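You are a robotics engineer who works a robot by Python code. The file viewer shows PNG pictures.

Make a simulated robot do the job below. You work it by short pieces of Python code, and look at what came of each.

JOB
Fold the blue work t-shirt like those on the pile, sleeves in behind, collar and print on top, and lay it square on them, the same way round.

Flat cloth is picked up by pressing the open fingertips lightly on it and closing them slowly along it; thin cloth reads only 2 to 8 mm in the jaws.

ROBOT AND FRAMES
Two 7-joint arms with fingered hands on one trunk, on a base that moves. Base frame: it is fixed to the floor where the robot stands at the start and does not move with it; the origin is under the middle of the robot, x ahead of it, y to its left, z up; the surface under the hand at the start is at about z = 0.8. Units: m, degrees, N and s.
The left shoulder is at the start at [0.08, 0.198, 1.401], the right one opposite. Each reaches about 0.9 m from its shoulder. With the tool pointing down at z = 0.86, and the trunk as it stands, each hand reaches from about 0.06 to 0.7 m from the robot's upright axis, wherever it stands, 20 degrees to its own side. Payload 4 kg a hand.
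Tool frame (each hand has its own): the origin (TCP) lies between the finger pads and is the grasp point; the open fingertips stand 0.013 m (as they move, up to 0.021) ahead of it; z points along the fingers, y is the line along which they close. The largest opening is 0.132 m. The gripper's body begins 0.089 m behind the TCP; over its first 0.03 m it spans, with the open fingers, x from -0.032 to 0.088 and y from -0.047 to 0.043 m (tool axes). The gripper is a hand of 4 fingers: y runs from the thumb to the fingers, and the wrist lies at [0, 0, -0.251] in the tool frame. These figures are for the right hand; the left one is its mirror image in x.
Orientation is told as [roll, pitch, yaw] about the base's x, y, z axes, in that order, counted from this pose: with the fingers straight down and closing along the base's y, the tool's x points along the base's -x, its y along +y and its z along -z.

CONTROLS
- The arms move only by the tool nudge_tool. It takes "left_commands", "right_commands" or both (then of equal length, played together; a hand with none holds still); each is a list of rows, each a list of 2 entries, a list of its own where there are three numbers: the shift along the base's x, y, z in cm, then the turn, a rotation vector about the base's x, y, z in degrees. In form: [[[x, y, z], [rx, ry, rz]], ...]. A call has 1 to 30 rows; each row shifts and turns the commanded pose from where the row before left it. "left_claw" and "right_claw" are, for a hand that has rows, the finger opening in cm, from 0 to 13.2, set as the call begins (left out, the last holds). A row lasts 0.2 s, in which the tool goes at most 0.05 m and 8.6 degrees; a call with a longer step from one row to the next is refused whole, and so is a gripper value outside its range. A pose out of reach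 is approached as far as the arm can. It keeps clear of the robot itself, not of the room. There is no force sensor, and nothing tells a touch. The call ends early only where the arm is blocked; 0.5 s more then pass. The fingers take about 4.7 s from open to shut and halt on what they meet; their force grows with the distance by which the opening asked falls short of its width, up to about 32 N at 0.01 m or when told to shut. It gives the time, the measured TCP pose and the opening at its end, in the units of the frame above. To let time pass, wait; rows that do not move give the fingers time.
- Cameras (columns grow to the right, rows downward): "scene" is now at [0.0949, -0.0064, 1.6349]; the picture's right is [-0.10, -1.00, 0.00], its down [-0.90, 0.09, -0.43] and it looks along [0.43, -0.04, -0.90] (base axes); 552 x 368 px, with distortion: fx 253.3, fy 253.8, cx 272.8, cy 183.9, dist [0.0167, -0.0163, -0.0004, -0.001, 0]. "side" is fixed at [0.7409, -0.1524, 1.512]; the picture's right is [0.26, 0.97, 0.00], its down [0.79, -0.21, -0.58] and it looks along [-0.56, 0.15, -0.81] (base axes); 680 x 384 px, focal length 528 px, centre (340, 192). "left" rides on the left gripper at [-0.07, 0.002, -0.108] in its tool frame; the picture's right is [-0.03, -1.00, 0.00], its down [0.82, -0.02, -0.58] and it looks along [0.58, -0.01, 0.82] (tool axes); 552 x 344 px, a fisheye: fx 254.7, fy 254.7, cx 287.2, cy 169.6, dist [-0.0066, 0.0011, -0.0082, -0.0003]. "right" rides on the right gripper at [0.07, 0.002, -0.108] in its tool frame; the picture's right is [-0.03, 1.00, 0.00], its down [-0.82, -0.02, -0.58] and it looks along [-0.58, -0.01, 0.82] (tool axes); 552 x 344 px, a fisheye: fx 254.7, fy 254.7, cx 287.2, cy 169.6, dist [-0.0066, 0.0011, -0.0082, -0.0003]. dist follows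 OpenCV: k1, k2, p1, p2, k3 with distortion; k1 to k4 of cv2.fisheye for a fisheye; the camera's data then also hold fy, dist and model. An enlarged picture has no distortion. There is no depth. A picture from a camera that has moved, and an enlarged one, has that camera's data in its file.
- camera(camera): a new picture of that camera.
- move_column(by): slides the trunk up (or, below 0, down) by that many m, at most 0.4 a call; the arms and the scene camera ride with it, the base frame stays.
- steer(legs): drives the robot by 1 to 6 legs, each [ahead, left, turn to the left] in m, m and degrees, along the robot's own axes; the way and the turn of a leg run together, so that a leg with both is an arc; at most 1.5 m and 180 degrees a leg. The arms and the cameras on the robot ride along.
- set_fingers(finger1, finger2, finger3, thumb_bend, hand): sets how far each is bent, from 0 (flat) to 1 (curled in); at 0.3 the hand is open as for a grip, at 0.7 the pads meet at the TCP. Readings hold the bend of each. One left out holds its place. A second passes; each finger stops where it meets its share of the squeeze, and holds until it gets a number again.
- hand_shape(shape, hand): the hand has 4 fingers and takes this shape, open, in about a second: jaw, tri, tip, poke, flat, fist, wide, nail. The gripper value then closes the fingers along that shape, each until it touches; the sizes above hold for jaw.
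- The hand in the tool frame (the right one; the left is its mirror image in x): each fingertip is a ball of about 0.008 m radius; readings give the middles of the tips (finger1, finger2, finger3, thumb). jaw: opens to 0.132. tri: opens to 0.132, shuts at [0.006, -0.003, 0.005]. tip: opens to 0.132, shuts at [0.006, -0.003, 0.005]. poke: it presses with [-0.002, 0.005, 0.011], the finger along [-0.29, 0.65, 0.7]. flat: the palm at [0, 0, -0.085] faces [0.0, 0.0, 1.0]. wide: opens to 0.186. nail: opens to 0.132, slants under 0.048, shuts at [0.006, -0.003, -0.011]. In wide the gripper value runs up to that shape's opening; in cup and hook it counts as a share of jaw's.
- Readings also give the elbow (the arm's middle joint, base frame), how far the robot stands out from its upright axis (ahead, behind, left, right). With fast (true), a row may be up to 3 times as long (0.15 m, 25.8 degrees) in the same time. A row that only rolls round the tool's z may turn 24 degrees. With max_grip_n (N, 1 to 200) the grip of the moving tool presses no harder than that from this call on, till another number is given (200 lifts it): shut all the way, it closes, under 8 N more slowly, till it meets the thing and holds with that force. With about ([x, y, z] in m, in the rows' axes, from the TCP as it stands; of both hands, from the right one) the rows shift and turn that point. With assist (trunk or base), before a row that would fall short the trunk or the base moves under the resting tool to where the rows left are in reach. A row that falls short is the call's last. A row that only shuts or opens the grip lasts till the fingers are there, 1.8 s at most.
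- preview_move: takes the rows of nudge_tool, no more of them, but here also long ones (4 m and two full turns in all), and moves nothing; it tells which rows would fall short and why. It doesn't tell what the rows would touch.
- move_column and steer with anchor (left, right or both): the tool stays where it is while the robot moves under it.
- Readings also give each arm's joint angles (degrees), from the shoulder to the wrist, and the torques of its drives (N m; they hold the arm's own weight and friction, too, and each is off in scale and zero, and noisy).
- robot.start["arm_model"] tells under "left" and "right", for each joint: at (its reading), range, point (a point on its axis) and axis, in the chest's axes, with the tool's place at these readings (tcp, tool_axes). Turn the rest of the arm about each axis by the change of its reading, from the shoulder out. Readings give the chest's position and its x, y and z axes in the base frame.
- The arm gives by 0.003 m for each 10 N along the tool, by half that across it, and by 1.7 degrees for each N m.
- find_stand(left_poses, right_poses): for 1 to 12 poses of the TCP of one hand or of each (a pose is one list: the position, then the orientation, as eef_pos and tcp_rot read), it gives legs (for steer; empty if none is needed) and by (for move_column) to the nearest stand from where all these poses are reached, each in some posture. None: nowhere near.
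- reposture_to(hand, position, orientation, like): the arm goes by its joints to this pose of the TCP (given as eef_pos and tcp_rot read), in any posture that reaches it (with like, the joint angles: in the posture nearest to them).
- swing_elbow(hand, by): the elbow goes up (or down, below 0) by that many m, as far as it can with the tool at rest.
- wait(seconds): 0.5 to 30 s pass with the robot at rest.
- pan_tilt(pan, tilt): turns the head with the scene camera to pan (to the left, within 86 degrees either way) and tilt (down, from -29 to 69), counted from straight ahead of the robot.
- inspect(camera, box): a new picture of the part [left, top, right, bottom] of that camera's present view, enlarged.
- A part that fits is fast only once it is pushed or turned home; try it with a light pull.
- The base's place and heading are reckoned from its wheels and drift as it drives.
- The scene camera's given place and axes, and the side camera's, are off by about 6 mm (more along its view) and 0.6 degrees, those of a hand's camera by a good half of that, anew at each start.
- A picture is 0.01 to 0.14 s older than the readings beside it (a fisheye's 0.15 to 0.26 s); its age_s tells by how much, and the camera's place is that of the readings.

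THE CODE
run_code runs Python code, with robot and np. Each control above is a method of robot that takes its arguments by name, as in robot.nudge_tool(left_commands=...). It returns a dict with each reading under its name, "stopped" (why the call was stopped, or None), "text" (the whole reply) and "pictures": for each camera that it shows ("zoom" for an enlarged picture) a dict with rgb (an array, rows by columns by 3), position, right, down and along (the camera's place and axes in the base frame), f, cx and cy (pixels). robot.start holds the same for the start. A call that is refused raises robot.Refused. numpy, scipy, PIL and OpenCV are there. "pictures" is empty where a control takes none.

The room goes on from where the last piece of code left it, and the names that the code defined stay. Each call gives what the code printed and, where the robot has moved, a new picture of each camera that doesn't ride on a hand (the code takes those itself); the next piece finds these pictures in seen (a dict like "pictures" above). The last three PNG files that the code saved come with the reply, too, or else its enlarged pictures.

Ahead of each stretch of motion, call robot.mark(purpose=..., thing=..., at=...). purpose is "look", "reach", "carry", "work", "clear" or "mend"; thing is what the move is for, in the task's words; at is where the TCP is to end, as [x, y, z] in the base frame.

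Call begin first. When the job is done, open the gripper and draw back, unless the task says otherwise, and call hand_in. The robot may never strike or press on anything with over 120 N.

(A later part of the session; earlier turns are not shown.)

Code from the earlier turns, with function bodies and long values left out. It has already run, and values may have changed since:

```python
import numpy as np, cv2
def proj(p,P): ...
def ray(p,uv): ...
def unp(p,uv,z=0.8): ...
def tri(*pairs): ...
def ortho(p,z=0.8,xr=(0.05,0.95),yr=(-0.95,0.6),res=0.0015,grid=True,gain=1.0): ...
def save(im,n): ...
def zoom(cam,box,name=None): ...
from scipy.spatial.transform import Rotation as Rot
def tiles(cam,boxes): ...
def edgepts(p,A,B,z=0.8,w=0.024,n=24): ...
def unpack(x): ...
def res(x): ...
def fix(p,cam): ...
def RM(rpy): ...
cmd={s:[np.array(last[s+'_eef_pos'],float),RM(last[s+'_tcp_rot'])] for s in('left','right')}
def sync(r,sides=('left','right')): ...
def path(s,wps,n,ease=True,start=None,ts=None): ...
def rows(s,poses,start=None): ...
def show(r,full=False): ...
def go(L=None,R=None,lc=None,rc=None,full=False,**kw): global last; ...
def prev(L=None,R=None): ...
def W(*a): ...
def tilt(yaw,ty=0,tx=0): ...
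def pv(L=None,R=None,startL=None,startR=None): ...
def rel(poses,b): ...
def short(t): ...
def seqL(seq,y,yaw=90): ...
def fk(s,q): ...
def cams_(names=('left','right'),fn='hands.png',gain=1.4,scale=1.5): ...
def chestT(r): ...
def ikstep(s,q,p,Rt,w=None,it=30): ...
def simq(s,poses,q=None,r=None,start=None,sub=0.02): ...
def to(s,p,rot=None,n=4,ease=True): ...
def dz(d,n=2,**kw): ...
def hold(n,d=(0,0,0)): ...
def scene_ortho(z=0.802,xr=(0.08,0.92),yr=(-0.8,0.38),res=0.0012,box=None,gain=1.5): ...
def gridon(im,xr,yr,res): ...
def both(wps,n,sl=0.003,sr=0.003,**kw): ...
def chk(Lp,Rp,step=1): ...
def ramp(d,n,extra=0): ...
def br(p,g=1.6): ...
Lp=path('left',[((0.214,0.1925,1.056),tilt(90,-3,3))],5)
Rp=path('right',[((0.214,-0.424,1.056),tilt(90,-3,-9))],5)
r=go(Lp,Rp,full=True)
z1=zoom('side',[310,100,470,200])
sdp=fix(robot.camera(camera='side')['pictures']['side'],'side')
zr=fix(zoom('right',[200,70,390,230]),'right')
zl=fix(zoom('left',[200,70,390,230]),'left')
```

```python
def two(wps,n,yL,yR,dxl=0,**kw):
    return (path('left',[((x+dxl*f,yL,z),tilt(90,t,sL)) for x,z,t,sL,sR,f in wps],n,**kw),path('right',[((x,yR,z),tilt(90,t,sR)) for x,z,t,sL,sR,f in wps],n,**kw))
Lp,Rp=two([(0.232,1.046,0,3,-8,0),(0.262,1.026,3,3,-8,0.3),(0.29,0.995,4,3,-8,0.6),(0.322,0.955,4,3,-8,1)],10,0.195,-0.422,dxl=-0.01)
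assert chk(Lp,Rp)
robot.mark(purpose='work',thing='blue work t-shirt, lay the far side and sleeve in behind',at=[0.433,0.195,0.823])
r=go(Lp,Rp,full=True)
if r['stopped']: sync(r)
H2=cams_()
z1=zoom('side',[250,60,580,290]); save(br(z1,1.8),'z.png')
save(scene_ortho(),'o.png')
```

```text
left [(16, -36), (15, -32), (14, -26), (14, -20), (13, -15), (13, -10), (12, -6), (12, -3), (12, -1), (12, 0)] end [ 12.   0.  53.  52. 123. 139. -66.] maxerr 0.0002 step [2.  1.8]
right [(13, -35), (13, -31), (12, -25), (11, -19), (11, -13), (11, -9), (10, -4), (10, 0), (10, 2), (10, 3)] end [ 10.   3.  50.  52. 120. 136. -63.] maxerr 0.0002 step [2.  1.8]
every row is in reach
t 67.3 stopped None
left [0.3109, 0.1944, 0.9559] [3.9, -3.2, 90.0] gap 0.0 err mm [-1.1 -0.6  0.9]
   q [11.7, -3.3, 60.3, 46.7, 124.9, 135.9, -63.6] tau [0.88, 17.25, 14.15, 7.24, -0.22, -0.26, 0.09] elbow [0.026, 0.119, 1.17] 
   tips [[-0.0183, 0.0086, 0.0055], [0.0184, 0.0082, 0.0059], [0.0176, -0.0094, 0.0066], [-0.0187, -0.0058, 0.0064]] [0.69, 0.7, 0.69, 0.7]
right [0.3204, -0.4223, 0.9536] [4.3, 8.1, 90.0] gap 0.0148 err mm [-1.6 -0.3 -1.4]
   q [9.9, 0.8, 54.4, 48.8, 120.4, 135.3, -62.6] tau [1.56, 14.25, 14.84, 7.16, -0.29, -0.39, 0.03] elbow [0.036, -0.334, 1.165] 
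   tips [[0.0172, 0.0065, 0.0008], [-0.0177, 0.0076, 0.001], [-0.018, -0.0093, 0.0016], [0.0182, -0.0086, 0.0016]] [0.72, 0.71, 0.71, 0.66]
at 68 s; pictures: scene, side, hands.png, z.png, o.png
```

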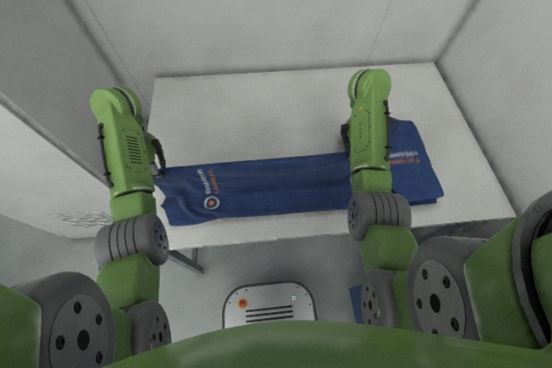

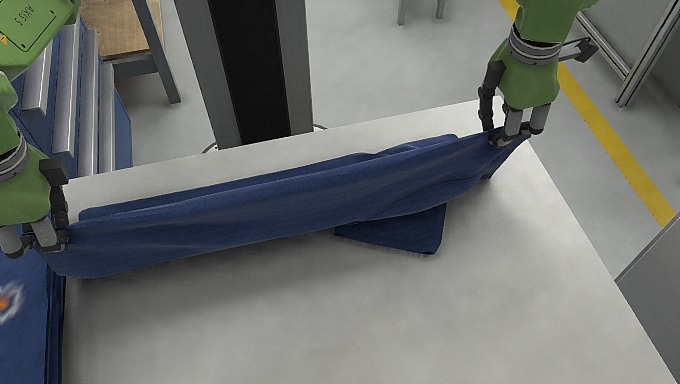

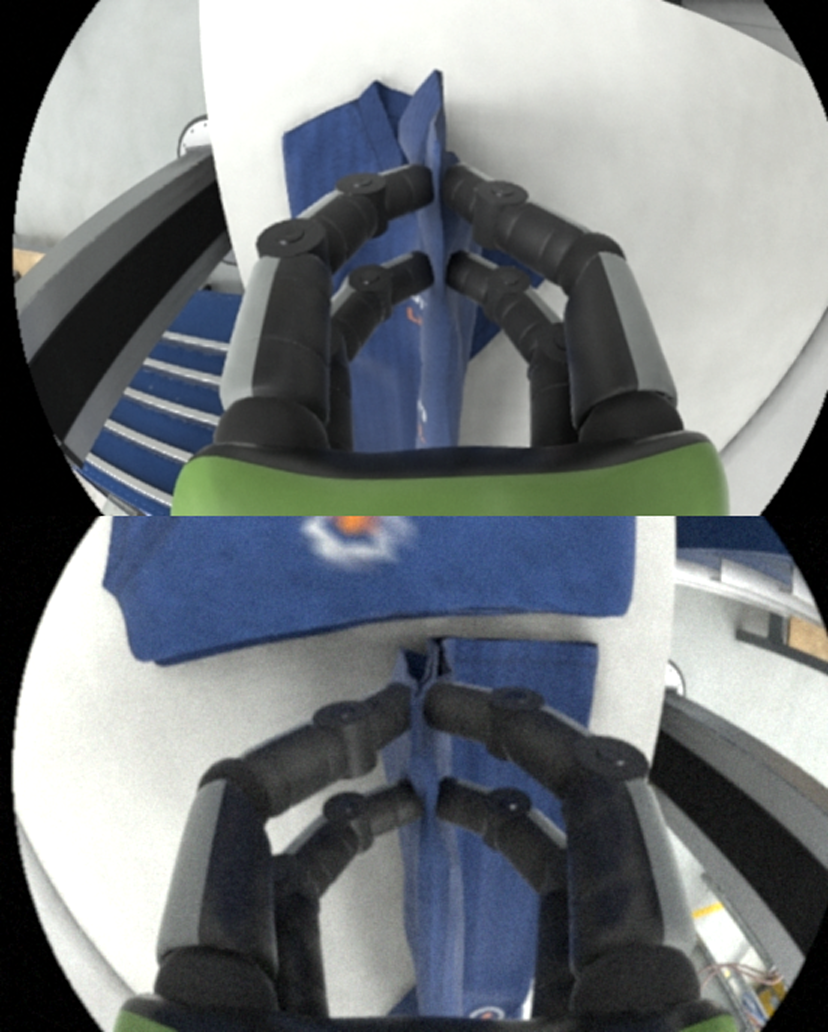

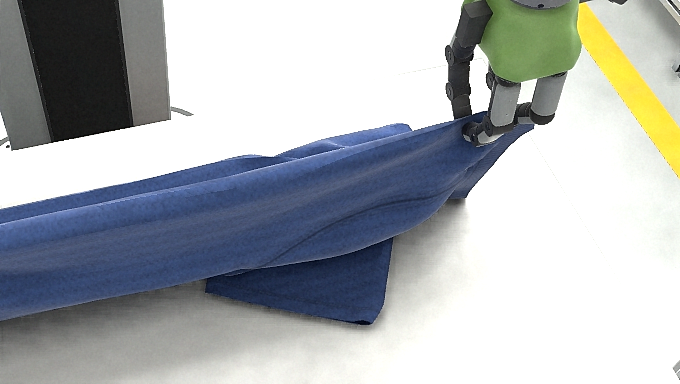

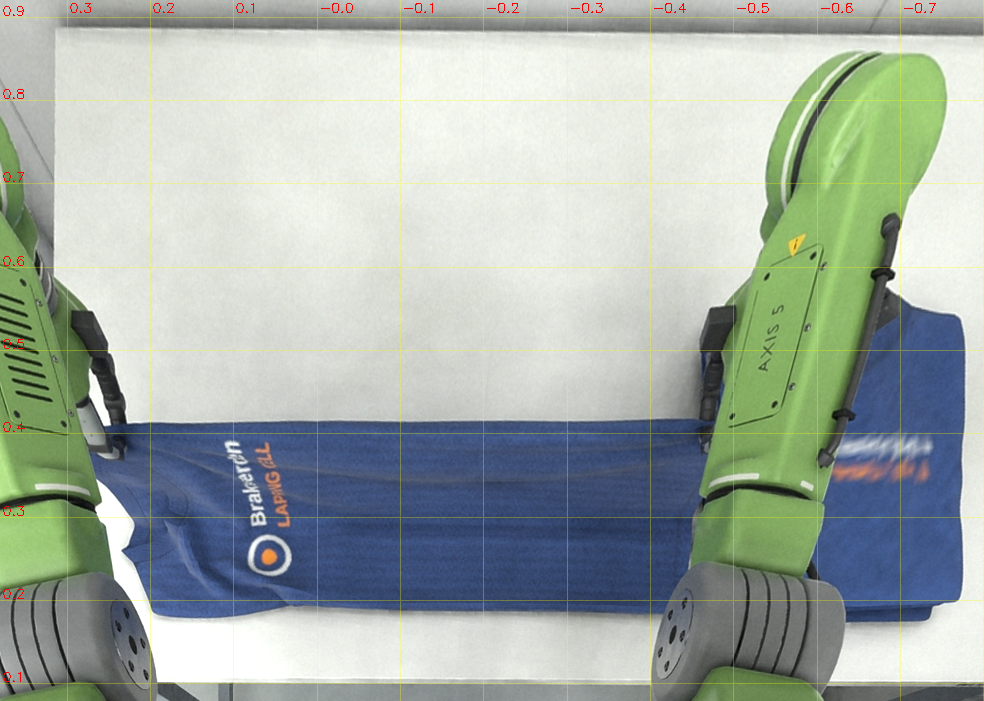

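```python
robot.mark(purpose='work',thing='blue work t-shirt, lay the far side and sleeve in behind',at=[0.433,0.195,0.823])
r=robot.steer(legs=[[0.062,-0.025,0]],anchor='both'); last=r; show(r); print(r['robot x, y, heading'],r['chest position'])
sync(r)
Lp,Rp=two([(0.352,0.912,4,3,-8,1),(0.392,0.878,6,3,-7,1),(0.425,0.846,8,2,-6,1),(0.442,0.826,8,2,-6,1)],11,0.196,-0.421,dxl=-0.012)
assert chk(Lp,Rp)
r=go(Lp,Rp,full=True)
if r['stopped']: sync(r)
H2=cams_()
sd=robot.camera(camera='side')['pictures']['side']
save(ortho(fix(sd,'side'),z=0.808,xr=(0.1,0.6),yr=(-0.5,0.35),res=0.001,gain=1.5),'s.png')
save(scene_ortho(z=0.808,xr=(0.1,0.6),yr=(-0.5,0.35),res=0.001),'o.png')
```

```text
t 69.9 stopped None
left [0.3093, 0.1952, 0.9558] [3.8, -3.2, 90.0] gap 0.0 err mm [-2.7  0.2  0.8]
right [0.3192, -0.4217, 0.9549] [4.1, 8.1, 89.9] gap 0.0148 err mm [-2.8  0.3 -0.1]
[-0.1416, -0.1351, -0.3] [-0.1388, -0.1326, 1.3989]
left [(17, -18), (17, -15), (16, -12), (16, -7), (15, -1), (15, 5), (14, 12), (14, 20), (14, 28), (13, 33), (13, 36)] end [ 13.  36.  15.  25. 145. 100. -43.] maxerr 0.0001 step [2.1 1. ]
right [(8, -16), (8, -14), (7, -10), (7, -5), (7, 1), (7, 8), (7, 14), (7, 22), (7, 30), (7, 36), (7, 38)] end [  7.  38.  11.  27. 142. 100. -36.] maxerr 0.0001 step [2.1 1. ]
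every row is in reach
t 73.1 stopped None
left [0.4307, 0.1959, 0.8257] [7.9, -2.2, 89.8] gap 0.0 err mm [ 0.7 -0.1 -0.3]
   q [13.3, 34.4, 16.3, 26.1, 144.9, 100.9, -43.7] tau [0.88, 24.9, 12.62, 6.36, -0.07, -0.14, 0.01] elbow [0.181, 0.121, 1.182] 
   tips [[-0.0183, 0.0086, 0.0055], [0.0184, 0.0082, 0.0059], [0.0176, -0.0094, 0.0066], [-0.0187, -0.0058, 0.0064]] [0.69, 0.7, 0.69, 0.7]
right [0.4428, -0.421, 0.8254] [7.9, 5.9, 90.2] gap 0.0148 err mm [ 0.8  0.  -0.6]
   q [6.7, 37.0, 11.8, 27.8, 142.2, 100.5, -36.6] tau [1.34, 18.25, 14.1, 6.55, -0.2, -0.18, 0.08] elbow [0.1879, -0.361, 1.181] 
   tips [[0.0172, 0.0065, 0.0008], [-0.0177, 0.0076, 0.001], [-0.018, -0.0093, 0.0016], [0.0182, -0.0086, 0.0016]] [0.72, 0.71, 0.71, 0.66]
at 73 s; pictures: scene, side, hands.png, s.png, o.png
```

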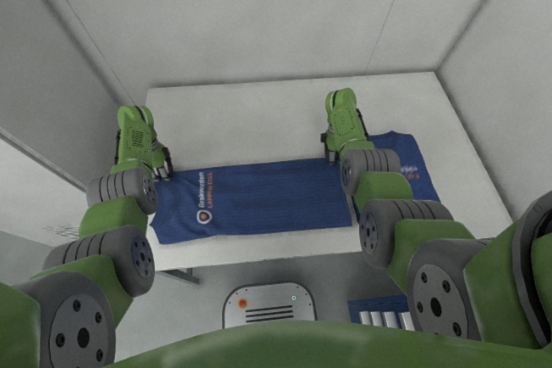

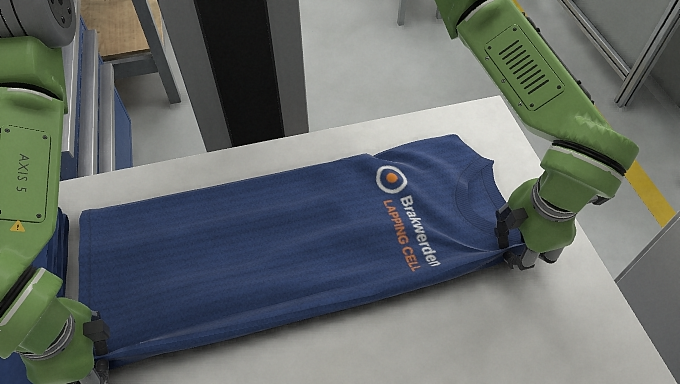

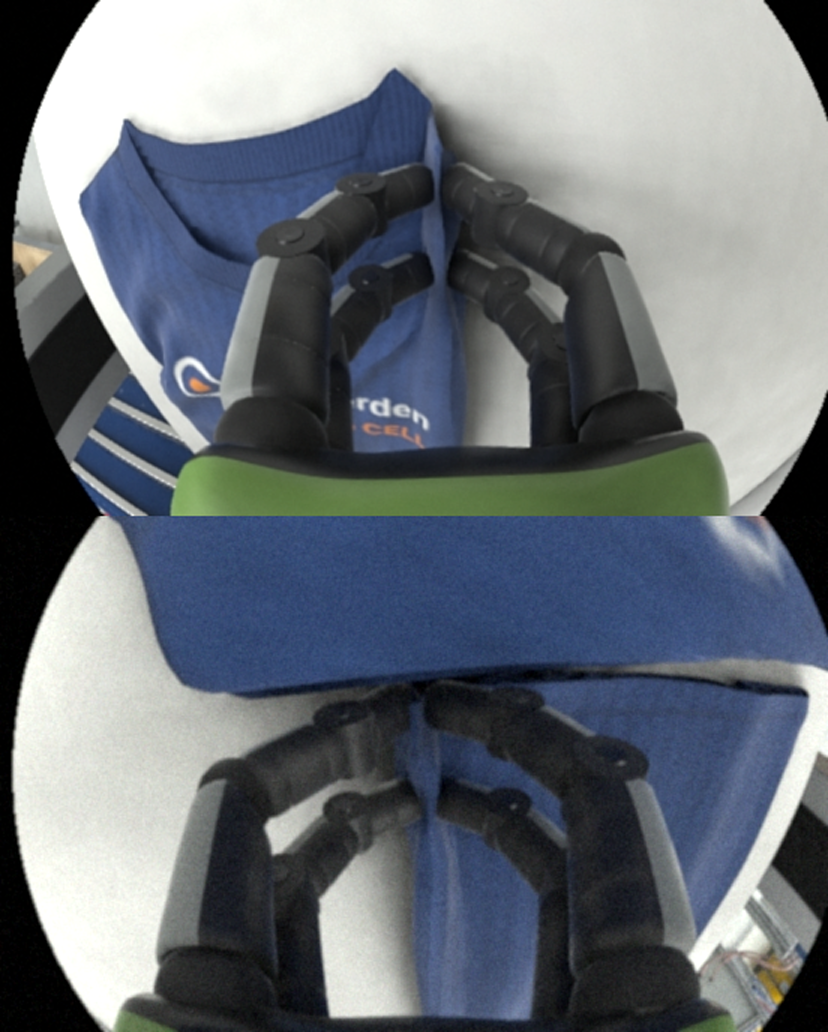

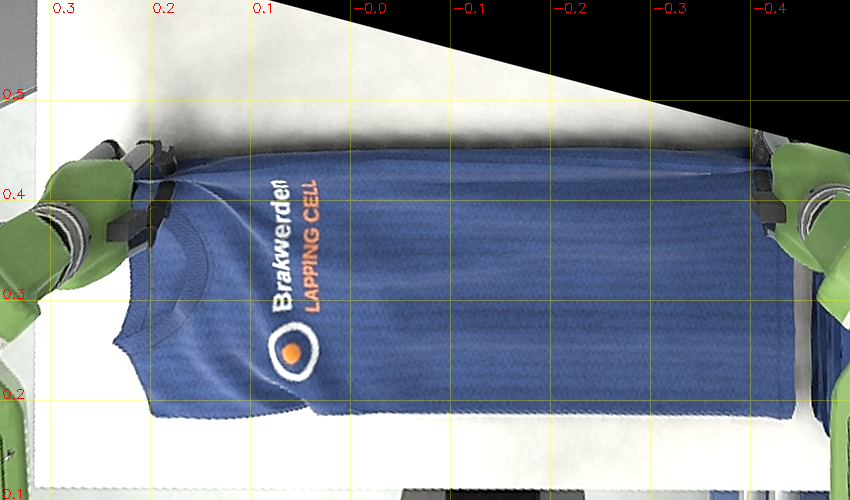

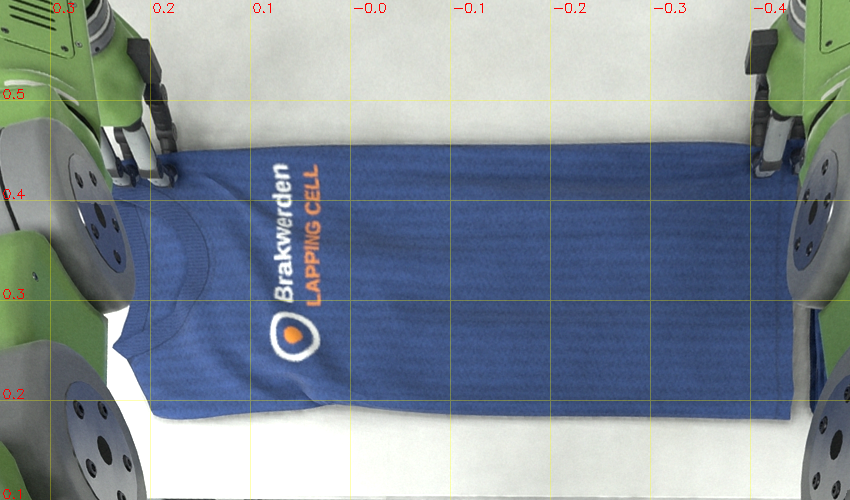

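```python
robot.mark(purpose='clear',thing='blue work t-shirt, far fold',at=[0.44,0.19,0.89])
Lp,Rp=two([(0.452,0.828,5,2,-6,1),(0.459,0.833,2,2,-6,1),(0.458,0.852,0,2,-6,1),(0.445,0.895,0,0,-3,1)],10,0.194,-0.42,dxl=-0.012,ts=[0,0.2,0.42,0.65,1])
assert chk(Lp,Rp)
r=go(Lp,Rp,lc=6,rc=6)
if r['stopped']: sync(r)
H2=cams_()
sd=robot.camera(camera='side')['pictures']['side']
save(ortho(fix(sd,'side'),z=0.808,xr=(0.1,0.6),yr=(-0.5,0.35),res=0.001,gain=1.5),'s.png')
save(scene_ortho(z=0.808,xr=(0.1,0.6),yr=(-0.5,0.35),res=0.001),'o.png')
```

```text
left [(13, 35), (13, 34), (13, 32), (13, 30), (13, 27), (14, 23), (14, 21), (15, 18), (15, 16), (15, 16)] end [ 15.  16.  37.  42. 142. 115. -53.] maxerr 0.0001 step [1.6 1.8]
right [(7, 37), (7, 36), (7, 35), (7, 33), (7, 29), (7, 26), (7, 23), (8, 20), (8, 19), (8, 18)] end [  8.  18.  32.  45. 139. 115. -47.] maxerr 0.0001 step [1.6 1.8]
every row is in reach
t 75.7 stopped None
left [0.4332, 0.1943, 0.8945] [0.2, -0.1, 90.0] gap 0.0605 err mm [ 0.2  0.3 -0.5]
right [0.4457, -0.4197, 0.895] [0.1, 2.9, 89.9] gap 0.0605 err mm [0.7 0.3 0. ]
at 76 s; pictures: scene, side, hands.png, s.png, o.png
```

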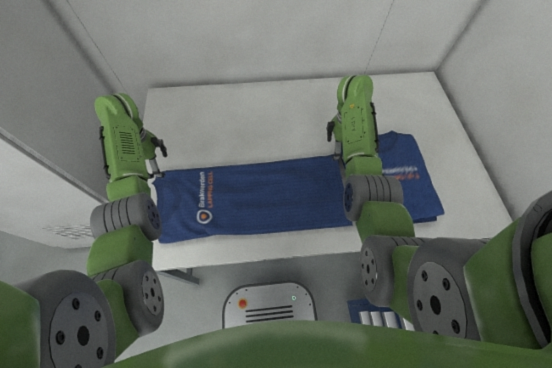

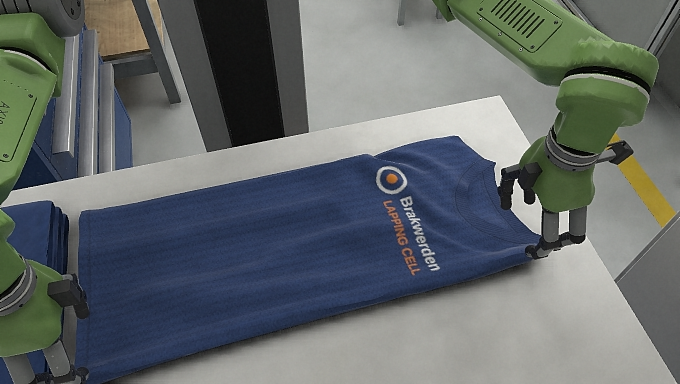

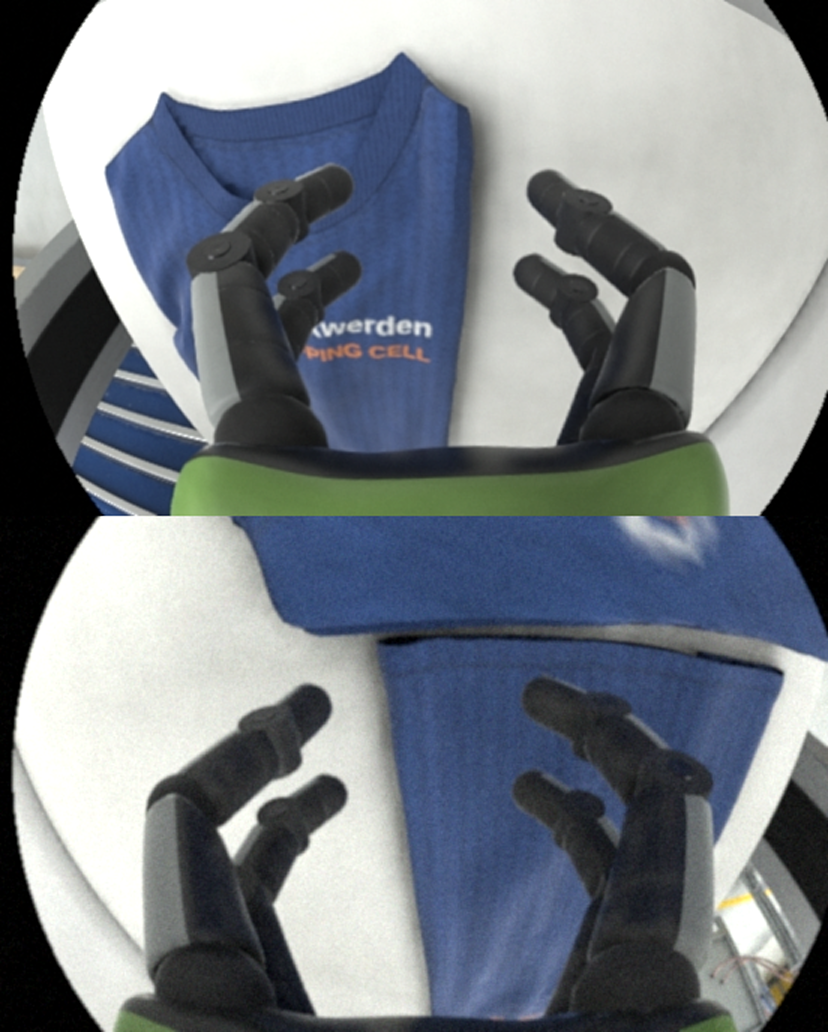

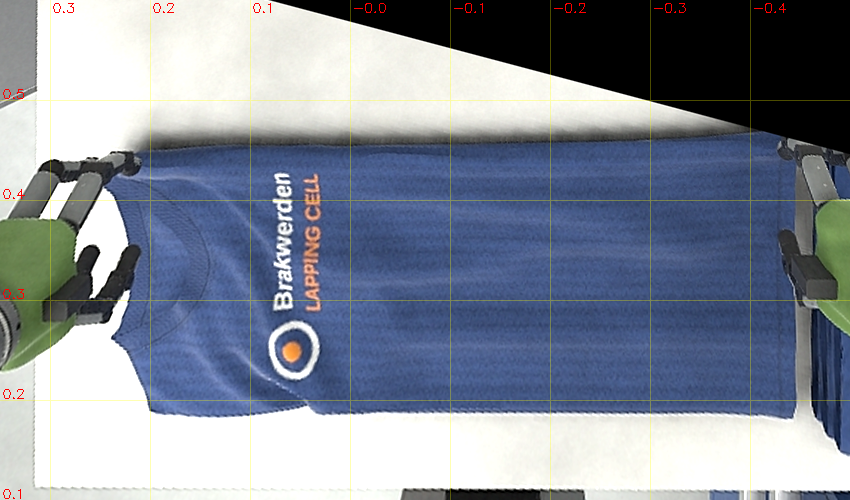

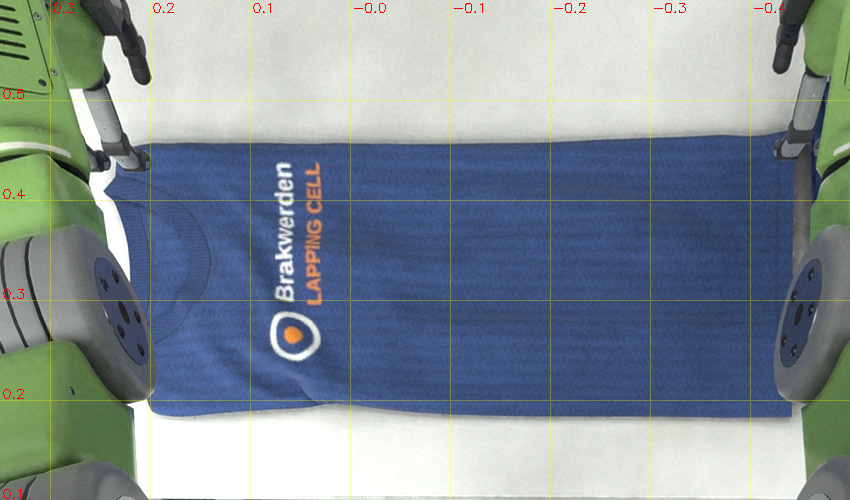

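```python
print(last['robot x, y, heading'],last['chest position'],last['stands out'])
sc=fix(robot.camera(camera='scene')['pictures']['scene'],'scene')
zb=fix(zoom('scene',[200,255,430,345]),'scene'); save(br(zb,1.5),'b.png')
save(ortho(zb,z=0.28,xr=(-0.2,0.3),yr=(-0.8,0.25),res=0.001,gain=1.5),'o.png')
ym=-0.104; xc=0.3225
for b in [(-0.141,-0.135,-0.3,0),(-0.141,-0.18,0,0),(-0.11,-0.18,0,0),(-0.11,-0.17,15,0),(-0.09,-0.18,25,0)]:
    for s_ in (0.15,0.17,0.19,0.21):
        xl,xr2=xc-s_/2,xc+s_/2
        Lq=W(((xl+0.03,0.05,0.9),tilt(140)),((xl,ym,0.86),tilt(180,-2)),((xl,ym,0.817),tilt(180,-2)))
        Rq=W(((xr2,-0.25,0.9),tilt(140)),((xr2,ym,0.86),tilt(180,2)),((xr2,ym,0.817),tilt(180,2)))
        print(b,s_,short(pv(rel(Lq,b),rel(Rq,b)))[:220])
```

```text
[-0.1417, -0.1351, -0.3] [-0.1367, -0.1326, 1.3988] [0.66, 0.28, 0.42, 0.37]
(-0.141, -0.135, -0.3, 0) 0.15 every row is in reach
(-0.141, -0.135, -0.3, 0) 0.17 left : row 2, 3 (row 2: the arm would meet the other arm; short by 0.007 m and 2.0 deg; another posture of the arm reaches the last pose)
(-0.141, -0.135, -0.3, 0) 0.19 every row is in reach
(-0.141, -0.135, -0.3, 0) 0.21 every row is in reach
(-0.141, -0.18, 0, 0) 0.15 left : row 3 (row 3: the arm would meet the other arm; short by 0.038 m and 0.0 deg; another posture of the arm reaches the last pose)
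(-0.141, -0.18, 0, 0) 0.17 every row is in reach
(-0.141, -0.18, 0, 0) 0.19 every row is in reach
(-0.141, -0.18, 0, 0) 0.21 right : row 3 (row 3: the arm is stretched; short by 0.012 m and 0.0 deg; the last pose is in reach with the trunk moved by -0.15 m)
(-0.11, -0.18, 0, 0) 0.15 every row is in reach
(-0.11, -0.18, 0, 0) 0.17 every row is in reach
(-0.11, -0.18, 0, 0) 0.19 every row is in reach
(-0.11, -0.18, 0, 0) 0.21 every row is in reach
(-0.11, -0.17, 15, 0) 0.15 every row is in reach
(-0.11, -0.17, 15, 0) 0.17 every row is in reach
(-0.11, -0.17, 15, 0) 0.19 every row is in reach
(-0.11, -0.17, 15, 0) 0.21 every row is in reach
(-0.09, -0.18, 25, 0) 0.15 every row is in reach
(-0.09, -0.18, 25, 0) 0.17 every row is in reach
(-0.09, -0.18, 25, 0) 0.19 every row is in reach
(-0.09, -0.18, 25, 0) 0.21 every row is in reach
at 76 s; pictures: scene, side, b.png, o.png
```

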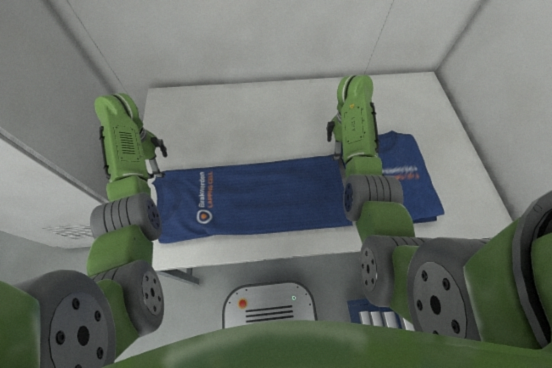

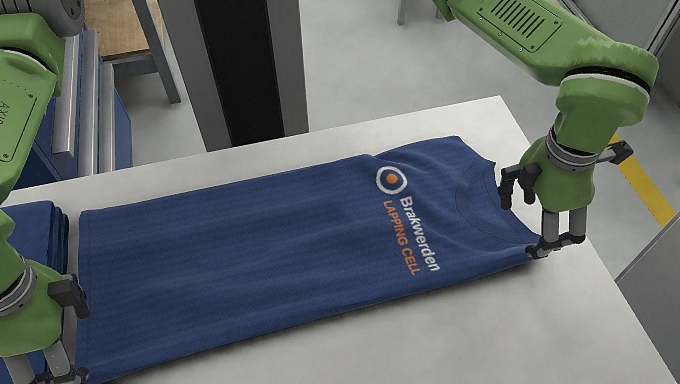

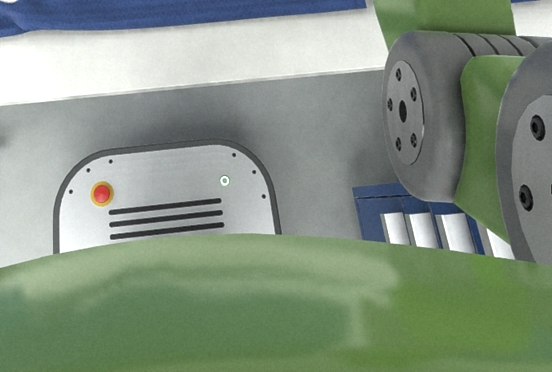

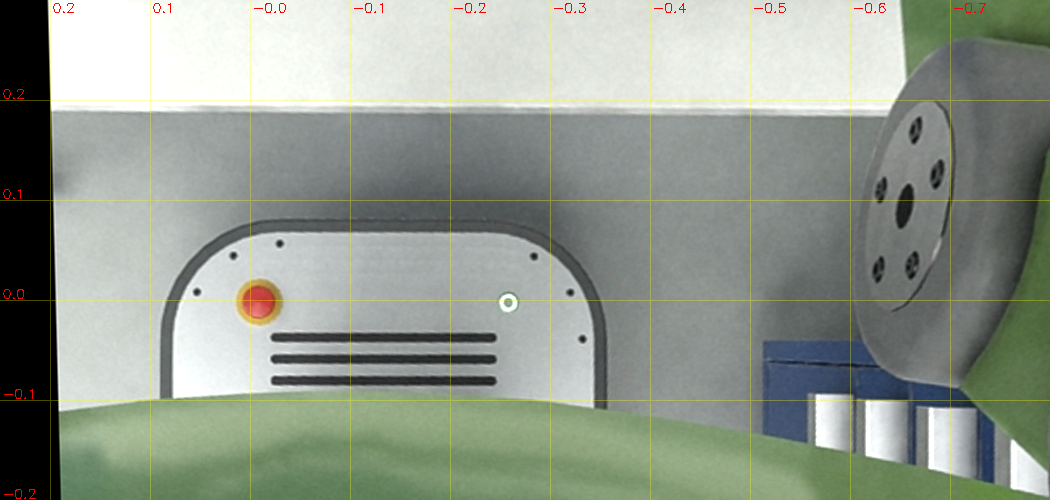

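```python
def pair(c,psi,pitch=0,s=0.175,lean=2,pR=None):
    """centre c, psi = direction from left to right hand, pitch>0: fingers point to the collar side"""
    Rz=Rot.from_euler('z',psi,degrees=True); u=Rz.apply([1,0,0]); c=np.array(c,float); o=[]
    for sg,pt in((-1,pitch),(1,pitch if pR is None else pR)):
        o.append((c+sg*u*s/2, Rz*Rot.from_euler('x',pt,degrees=True)*Rot.from_euler('y',sg*lean,degrees=True)*RM([0,0,180])))
    return o
def fake(b):
    Rb=Rot.from_euler('z',b[2],degrees=True).as_matrix()
    return {'chest position':[b[0]+0.003,b[1],1.399+b[3]],'chest axes':Rb.T.tolist()}
def tob(p,b1,b2):
    R1=Rot.from_euler('z',b1[2],degrees=True);R2=Rot.from_euler('z',b2[2],degrees=True); D=R2*R1.inv()
    return (D.apply(p[0]-np.array([b1[0],b1[1],b1[3]]))+np.array([b2[0],b2[1],b2[3]]),D*p[1])
def segd(a,b,c,d):
    u=np.linspace(0,1,15)[:,None]; A=a+(b-a)*u; B=c+(d-c)*u
    return np.linalg.norm(A[:,None]-B[None],axis=2).min()
def armgap(qL,qR):
    o=[]
    for s,q in(('left',qL),('right',qR)):
        p,_,pts,_=fk(s,q); o.append([pts[1],pts[2],pts[3],pts[5],p])
    return min(segd(o[0][a],o[0][a+1],o[1][b_],o[1][b_+1]) for a in range(4) for b_ in range(4))
def simpair(seq,b,q0,st):
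    o={s:simq(s,[p[k_] for p in seq],q=q0[k_],r=fake(b),start=st[k_]) for k_,s in enumerate(('left','right'))}
    for n_,p in enumerate(seq):
        qL,eL=o['left'][n_]; qR,eR=o['right'][n_]
        print(np.round((p[0][0]+p[1][0])/2,3),np.round(qL).astype(int),np.round(qR).astype(int),'err %.3f %.3f gap %.3f'%(eL,eR,armgap(qL,qR)))
    return [o['left'][-1][0],o['right'][-1][0]]
b0=(-0.1417,-0.1351,-0.3,0); b1=(-0.12,-0.18,0,0); b2=(0.03,-0.17,-35,0)
st=[tob(cmd[s],b0,b1) for s in('left','right')]
q0=[last['left_joint angles'],last['right_joint angles']]
appr=[[(np.array([0.30,0.02,0.9]),tilt(140)),(np.array([0.43,-0.27,0.9]),tilt(135))],pair((xc,ym,0.86),0),pair((xc,ym,0.817),0)]
top=[tob(p,b2,b1) for p in pair((0.55,-0.598,1.225),-90,22)]
print('top',[(p[0],p[1].as_euler('xyz',degrees=True)) for p in top])
lift=[pair((xc,ym,0.93),0),pair((xc+0.012,ym,1.04),0),pair((xc+0.075,ym-0.008,1.12),-8,4),pair((xc+0.16,ym-0.04,1.19),-30,13),top]
q1=simpair(appr+lift,b1,q0,st)
lay=[pair((0.55,-0.598,1.19),-90,22),pair((0.48,-0.598,1.15),-90,18),pair((0.38,-0.598,1.05),-90,12),pair((0.28,-0.598,0.95),-90,8),pair((0.20,-0.598,0.882),-90,5),pair((0.17,-0.598,0.89),-90,3),pair((0.17,-0.598,0.98),-90,0)]
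q2_=simpair(lay,b2,q1,pair((0.55,-0.598,1.225),-90,22))
full=[[rel([p[k_]],b1)[0] for k_ in(0,1)] for p in appr+lift]+[[rel([p[k_]],b2)[0] for k_ in(0,1)] for p in lay]
print(short(pv([p[0] for p in full],[p[1] for p in full])))
```

```text
top [(array([ 0.5013, -0.1607,  1.225 ]), array([-22.0121,   1.8543, 124.2505])), (array([ 0.6016, -0.304 ,  1.225 ]), array([-22.0121,  -1.8543, 125.7495]))]
[ 0.365 -0.125  0.9  ] [  0 -25  49  80 132 132   1] [-13   8  40  49 139 120 -73] err 0.000 0.000 gap 0.312
[ 0.322 -0.104  0.86 ] [-25 -26  34  93 136 123  72] [-31  27  25  33 148 104 -92] err 0.000 0.000 gap 0.105
[ 0.322 -0.104  0.817] [-25 -23  28  90 142 113  78] [-31  35  14  28 153  93 -87] err 0.000 0.000 gap 0.115
[ 0.322 -0.104  0.93 ] [-25 -31  47  96 124 141  60] [ -31   22   38   36  140  120 -100] err 0.000 0.000 gap 0.100
[ 0.334 -0.104  1.04 ] [-24 -43  83  80 105 164  39] [ -30   24   52   30  129  138 -112] err 0.000 0.000 gap 0.097
[ 0.398 -0.112  1.12 ] [-22 -31  95  58 100 164  26] [ -24   41   47   23  130  141 -111] err 0.029 0.000 gap 0.106
[ 0.483 -0.144  1.19 ] [-22   4  95  25  91 164   0] [-13  53  37  27 138 139 -96] err 0.010 0.000 gap 0.133
[ 0.551 -0.232  1.225] [-26  28  70  28 102 146  -7] [ -1  49  38  38 143 136 -79] err 0.000 0.000 gap 0.167
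[ 0.55  -0.598  1.19 ] [-26  24  66  33 105 142  -3] [ -1  45  36  41 146 132 -77] err 0.000 0.000 gap 0.166
[ 0.48  -0.598  1.15 ] [-32  13  72  37 104 146   0] [  2  28  49  47 138 142 -87] err 0.000 0.000 gap 0.160
[ 0.38  -0.598  1.05 ] [-40   2  64  50 112 143  14] [  8   6  56  57 134 143 -95] err 0.000 0.000 gap 0.146
[ 0.28  -0.598  0.95 ] [-51   0  48  60 124 131  35] [ 16 -10  52  67 138 133 -98] err 0.000 0.000 gap 0.125
[ 0.2   -0.598  0.882] [-59   3  36  60 134 119  53] [  24  -17   47   71  142  124 -101] err 0.000 0.000 gap 0.101
[ 0.17  -0.598  0.89 ] [-62   3  36  60 135 121  55] [  27  -21   51   72  138  128 -106] err 0.000 0.000 gap 0.093
[ 0.17  -0.598  0.98 ] [-60   0  51  60 125 141  41] [  25  -26   70   67  120  149 -120] err 0.000 0.000 gap 0.097
left : row 6, 7, 8 (row 6: joint 3, 6 at its end (1 is at the shoulder); short by 0.062 m and 5.0 deg; no clear posture reaches the last pose from here; it does with the base -0.071 m ahead and -0.071 to the left; it does with the tool turned by [-25.0, -17.0, 0.0] deg about the base axes)
at 76 s; pictures: scene, side
```

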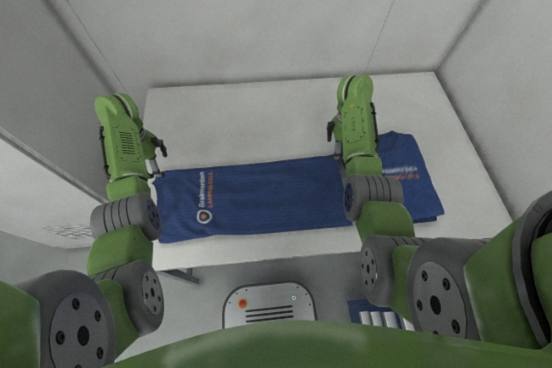

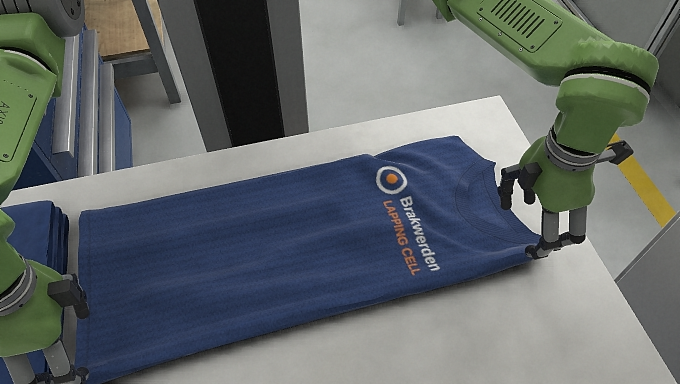

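```python
def pair(c,psi,pitch=0,s=0.175,lean=2,pR=None,lL=None):
    Rz=Rot.from_euler('z',psi,degrees=True); u=Rz.apply([1,0,0]); c=np.array(c,float); o=[]
    for sg,pt,ln in((-1,pitch,lean if lL is None else lL),(1,pitch if pR is None else pR,lean)):
        o.append((c+sg*u*s/2, Rz*Rot.from_euler('x',pt,degrees=True)*Rot.from_euler('y',sg*ln,degrees=True)*RM([0,0,180])))
    return o
b1=(-0.125,-0.18,0,0); b2=(0.005,-0.17,-37,0)
st=[tob(cmd[s],b0,b1) for s in('left','right')]
top=[tob(p,b2,b1) for p in pair((0.55,-0.598,1.225),-90,24)]
print('top',[(p[0],p[1].as_euler('xyz',degrees=True)) for p in top])
lift=[pair((xc,ym,0.93),0),pair((xc+0.025,ym,1.03),0,0,lL=4),pair((xc+0.095,ym-0.005,1.10),-6,0,lL=8,lean=0),pair((xc+0.18,ym-0.03,1.165),-22,8,lL=8,lean=-3,pR=14),top]
q1=simpair(appr+lift,b1,q0,st)
lay=[pair((0.55,-0.598,1.19),-90,22),pair((0.48,-0.598,1.15),-90,18),pair((0.38,-0.598,1.05),-90,12),pair((0.28,-0.598,0.95),-90,7),pair((0.20,-0.598,0.882),-90,3),pair((0.17,-0.598,0.89),-90,0),pair((0.17,-0.598,0.98),-90,0)]
q2_=simpair(lay,b2,q1,pair((0.55,-0.598,1.225),-90,24))
full=[[rel([p[k_]],b1)[0] for k_ in(0,1)] for p in appr+lift]+[[rel([p[k_]],b2)[0] for k_ in(0,1)] for p in lay]
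print(short(pv([p[0] for p in full],[p[1] for p in full])))
```

```text
top [(array([ 0.5152, -0.1239,  1.225 ]), array([-24.013 ,   1.827 , 126.1863])), (array([ 0.6205, -0.2637,  1.225 ]), array([-24.013 ,  -1.827 , 127.8137]))]
[ 0.365 -0.125  0.9  ] [  0 -24  49  79 132 132   1] [-13   9  39  48 139 120 -73] err 0.000 0.000 gap 0.312
[ 0.322 -0.104  0.86 ] [-24 -26  34  92 136 123  71] [-31  29  23  31 149 104 -92] err 0.000 0.000 gap 0.105
[ 0.322 -0.104  0.817] [-24 -23  28  89 142 113  77] [-31  37  12  26 154  92 -87] err 0.000 0.000 gap 0.116
[ 0.322 -0.104  0.93 ] [-24 -30  47  95 124 141  59] [-31  23  37  35 141 119 -99] err 0.000 0.000 gap 0.099
[ 0.348 -0.104  1.03 ] [-23 -37  75  83 107 161  41] [ -29   29   46   28  132  133 -110] err 0.000 0.000 gap 0.098
[ 0.418 -0.109  1.1  ] [-19 -27  89  64 105 162  29] [ -25   51   33   20  132  131 -106] err 0.000 0.000 gap 0.108
[ 0.502 -0.134  1.165] [-18   1  89  35 104 157  14] [-15  59  25  26 146 124 -93] err 0.000 0.000 gap 0.141
[ 0.568 -0.194  1.225] [-23  27  73  24 107 138  -3] [ -4  56  30  36 150 126 -72] err 0.000 0.000 gap 0.168
[ 0.55  -0.598  1.19 ] [-22  25  69  27 111 136   0] [ -5  55  27  35 151 123 -71] err 0.000 0.000 gap 0.167
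[ 0.48  -0.598  1.15 ] [-27  13  76  31 110 140   3] [ -2  36  42  43 142 136 -81] err 0.000 0.000 gap 0.162
[ 0.38  -0.598  1.05 ] [-36  -1  71  43 117 137  17] [  3  13  51  53 137 139 -90] err 0.000 0.000 gap 0.151
[ 0.28  -0.598  0.95 ] [-45  -5  57  52 128 127  36] [ 10  -4  49  62 139 132 -93] err 0.000 0.000 gap 0.133
[ 0.2   -0.598  0.882] [-53  -2  45  53 138 116  51] [ 17 -12  46  66 140 124 -96] err 0.000 0.000 gap 0.114
[ 0.17  -0.598  0.89 ] [-56  -2  46  54 140 118  53] [  19  -15   50   67  135  129 -102] err 0.000 0.000 gap 0.108
[ 0.17  -0.598  0.98 ] [-56  -6  61  54 129 136  41] [  19  -21   68   64  121  148 -116] err 0.000 0.000 gap 0.108
every row is in reach
at 76 s; pictures: scene, side
```

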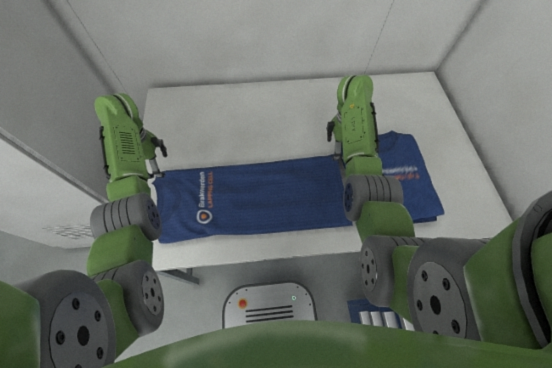

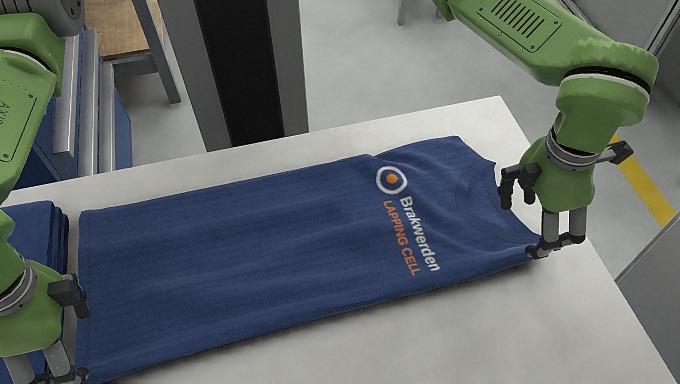

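```python
robot.mark(purpose='reach',thing='blue work t-shirt, mid-line near both edges',at=[0.41,ym,0.818])
r=robot.steer(legs=[[0.016,-0.047,0]]); last=r; sync(r); show(r); print(r['robot x, y, heading'],r['chest position'])
g1=pair((xc,ym,0.875),0); g2=pair((xc,ym,0.845),0)
Lp=path('left',[((0.30,0.01,0.905),tilt(140)),g1[0],g2[0]],17)
Rp=path('right',[((0.435,-0.27,0.905),tilt(135)),g1[1],g2[1]],17)
assert chk(Lp,Rp,2)
r=go(Lp,Rp,full=True)
if r['stopped']: sync(r)
H2=cams_()
sd=robot.camera(camera='side')['pictures']['side']
kw=dict(z=0.808,xr=(0.14,0.52),yr=(-0.3,0.1),res=0.0008,gain=1.4)
save(np.hstack([ortho(fix(H2['left'],'left'),**kw),ortho(fix(H2['right'],'right'),**kw)]),'o.png')
```

```text
t 77.2 stopped None
left [0.4501, 0.1432, 0.8949] [0.3, -0.3, 90.0] gap 0.0605 err mm [0. 0. 0.]
right [0.462, -0.4708, 0.8927] [0.3, 2.7, 89.9] gap 0.0605 err mm [0. 0. 0.]
[-0.1274, -0.1778, -0.3] [-0.1196, -0.1847, 1.3988]
left [(15, 14), (13, 4), (10, -8), (6, -17), (0, -24), (-9, -28), (-20, -28), (-24, -26), (-24, -24)] end [-24. -24.  31.  93. 138. 120.  73.] maxerr 0.0001 step [3.2 7.4]
right [(8, 18), (4, 14), (-2, 11), (-9, 10), (-15, 11), (-23, 16), (-29, 23), (-31, 28), (-31, 32)] end [-31.  32.  20.  30. 150. 100. -90.] maxerr 0.0002 step [3.7 7.4]
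every row is in reach
t 81.9 stopped None
left [0.2348, -0.101, 0.8455] [-0.1, 2.4, -179.9] gap 0.0605 err mm [-0.2  3.   0.5]
   q [-23.9, -23.7, 29.7, 93.6, 137.7, 120.4, 72.8] tau [-0.16, 7.22, 9.53, 6.7, -0.09, 0.06, 0.01] elbow [-0.058, 0.023, 1.082] 
   tips [[-0.0177, 0.0389, 0.0049], [0.0179, 0.0381, 0.0048], [0.0181, -0.0386, 0.005], [-0.0191, -0.0383, 0.0052]] [0.51, 0.52, 0.52, 0.52]
right [0.4098, -0.1014, 0.8475] [-0.3, -2.0, 179.9] gap 0.0605 err mm [-0.2  2.6  2.5]
   q [-30.9, 31.5, 19.6, 30.8, 150.2, 100.4, -90.3] tau [0.88, 18.6, 13.89, 6.29, 0.1, -0.01, 0.11] elbow [0.161, -0.255, 1.178] 
   tips [[0.0188, 0.0388, 0.0056], [-0.0177, 0.0384, 0.0049], [-0.0172, -0.0389, 0.0052], [0.0175, -0.0386, 0.0053]] [0.52, 0.52, 0.52, 0.52]
at 82 s; pictures: scene, side, hands.png, o.png
```

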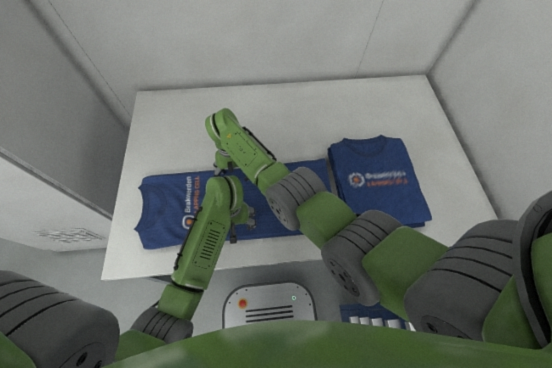

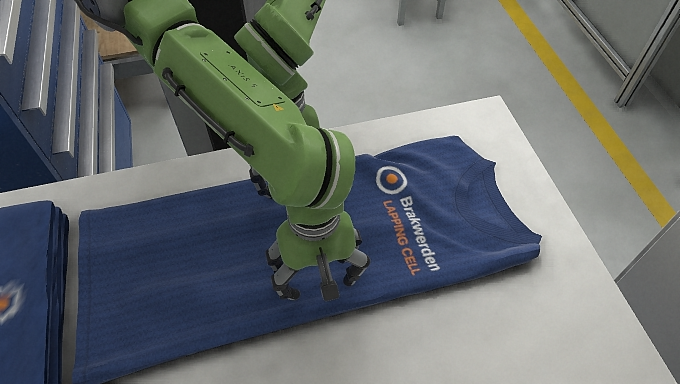

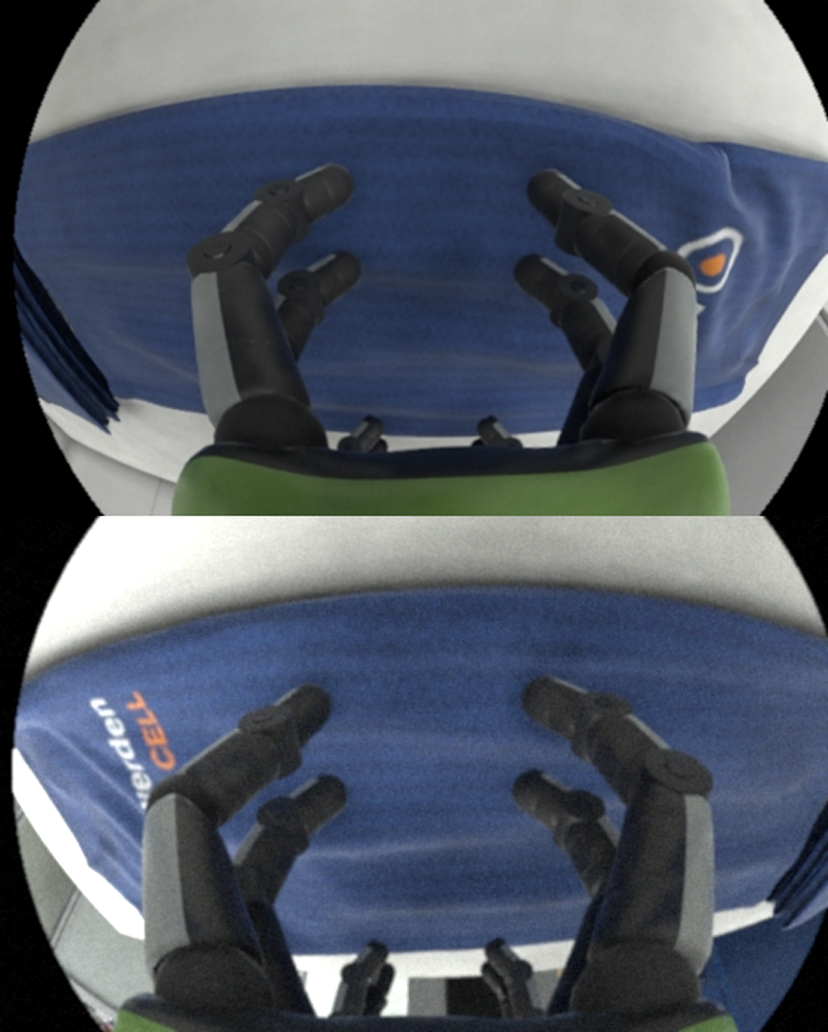

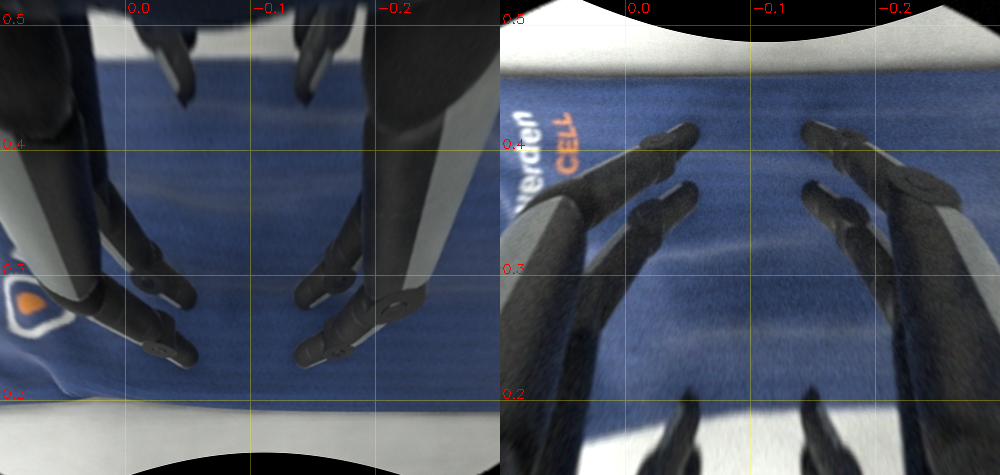

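```python
sync(last)
gL=((0.2345,ym,0.8168),tilt(180)); gR=((0.412,ym,0.8168),tilt(180))
g=pair((xc,ym,0.8168),0,lean=1)
Lp=path('left',[((0.2345,ym,0.8168),g[0][1])],5); Rp=path('right',[((0.4125,ym,0.8168),g[1][1])],5)
assert chk(Lp,Rp)
r=go(Lp,Rp,full=True)
if r['stopped']: sync(r)
H2=cams_()
```

```text
left [(-24, -23), (-24, -23), (-24, -22), (-24, -21), (-24, -21)] end [-24. -21.  26.  90. 141. 115.  76.] maxerr 0.0001 step [1.  0.5]
right [(-31, 32), (-31, 33), (-31, 35), (-31, 36), (-31, 37)] end [-31.  37.  11.  27. 154.  91. -87.] maxerr 0.0002 step [1.1 0.4]
every row is in reach
t 83.4 stopped None
left [0.2343, -0.1045, 0.818] [0.1, 0.8, -179.9] gap 0.0601 err mm [-0.2 -0.5  1.2]
   q [-23.7, -20.5, 26.2, 89.5, 141.2, 115.7, 75.4] tau [-0.88, 5.62, 7.89, 6.08, 0.24, 0.2, 0.02] elbow [-0.051, 0.02, 1.078] 
   tips [[-0.019, 0.0387, 0.0052], [0.0179, 0.0381, 0.0048], [0.0181, -0.0386, 0.005], [-0.0191, -0.0383, 0.0052]] [0.52, 0.52, 0.52, 0.52]
right [0.4127, -0.1033, 0.819] [0.1, -0.7, 179.9] gap 0.0605 err mm [0.2 0.7 2.2]
   q [-30.9, 36.4, 12.0, 27.6, 153.1, 91.5, -86.4] tau [1.65, 16.63, 11.77, 4.97, -0.1, -0.3, 0.09] elbow [0.168, -0.25, 1.18] 
   tips [[0.0188, 0.0388, 0.0056], [-0.0177, 0.0384, 0.0049], [-0.0172, -0.0389, 0.0052], [0.0175, -0.0386, 0.0053]] [0.52, 0.52, 0.52, 0.52]
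at 84 s; pictures: scene, side, hands.png
```

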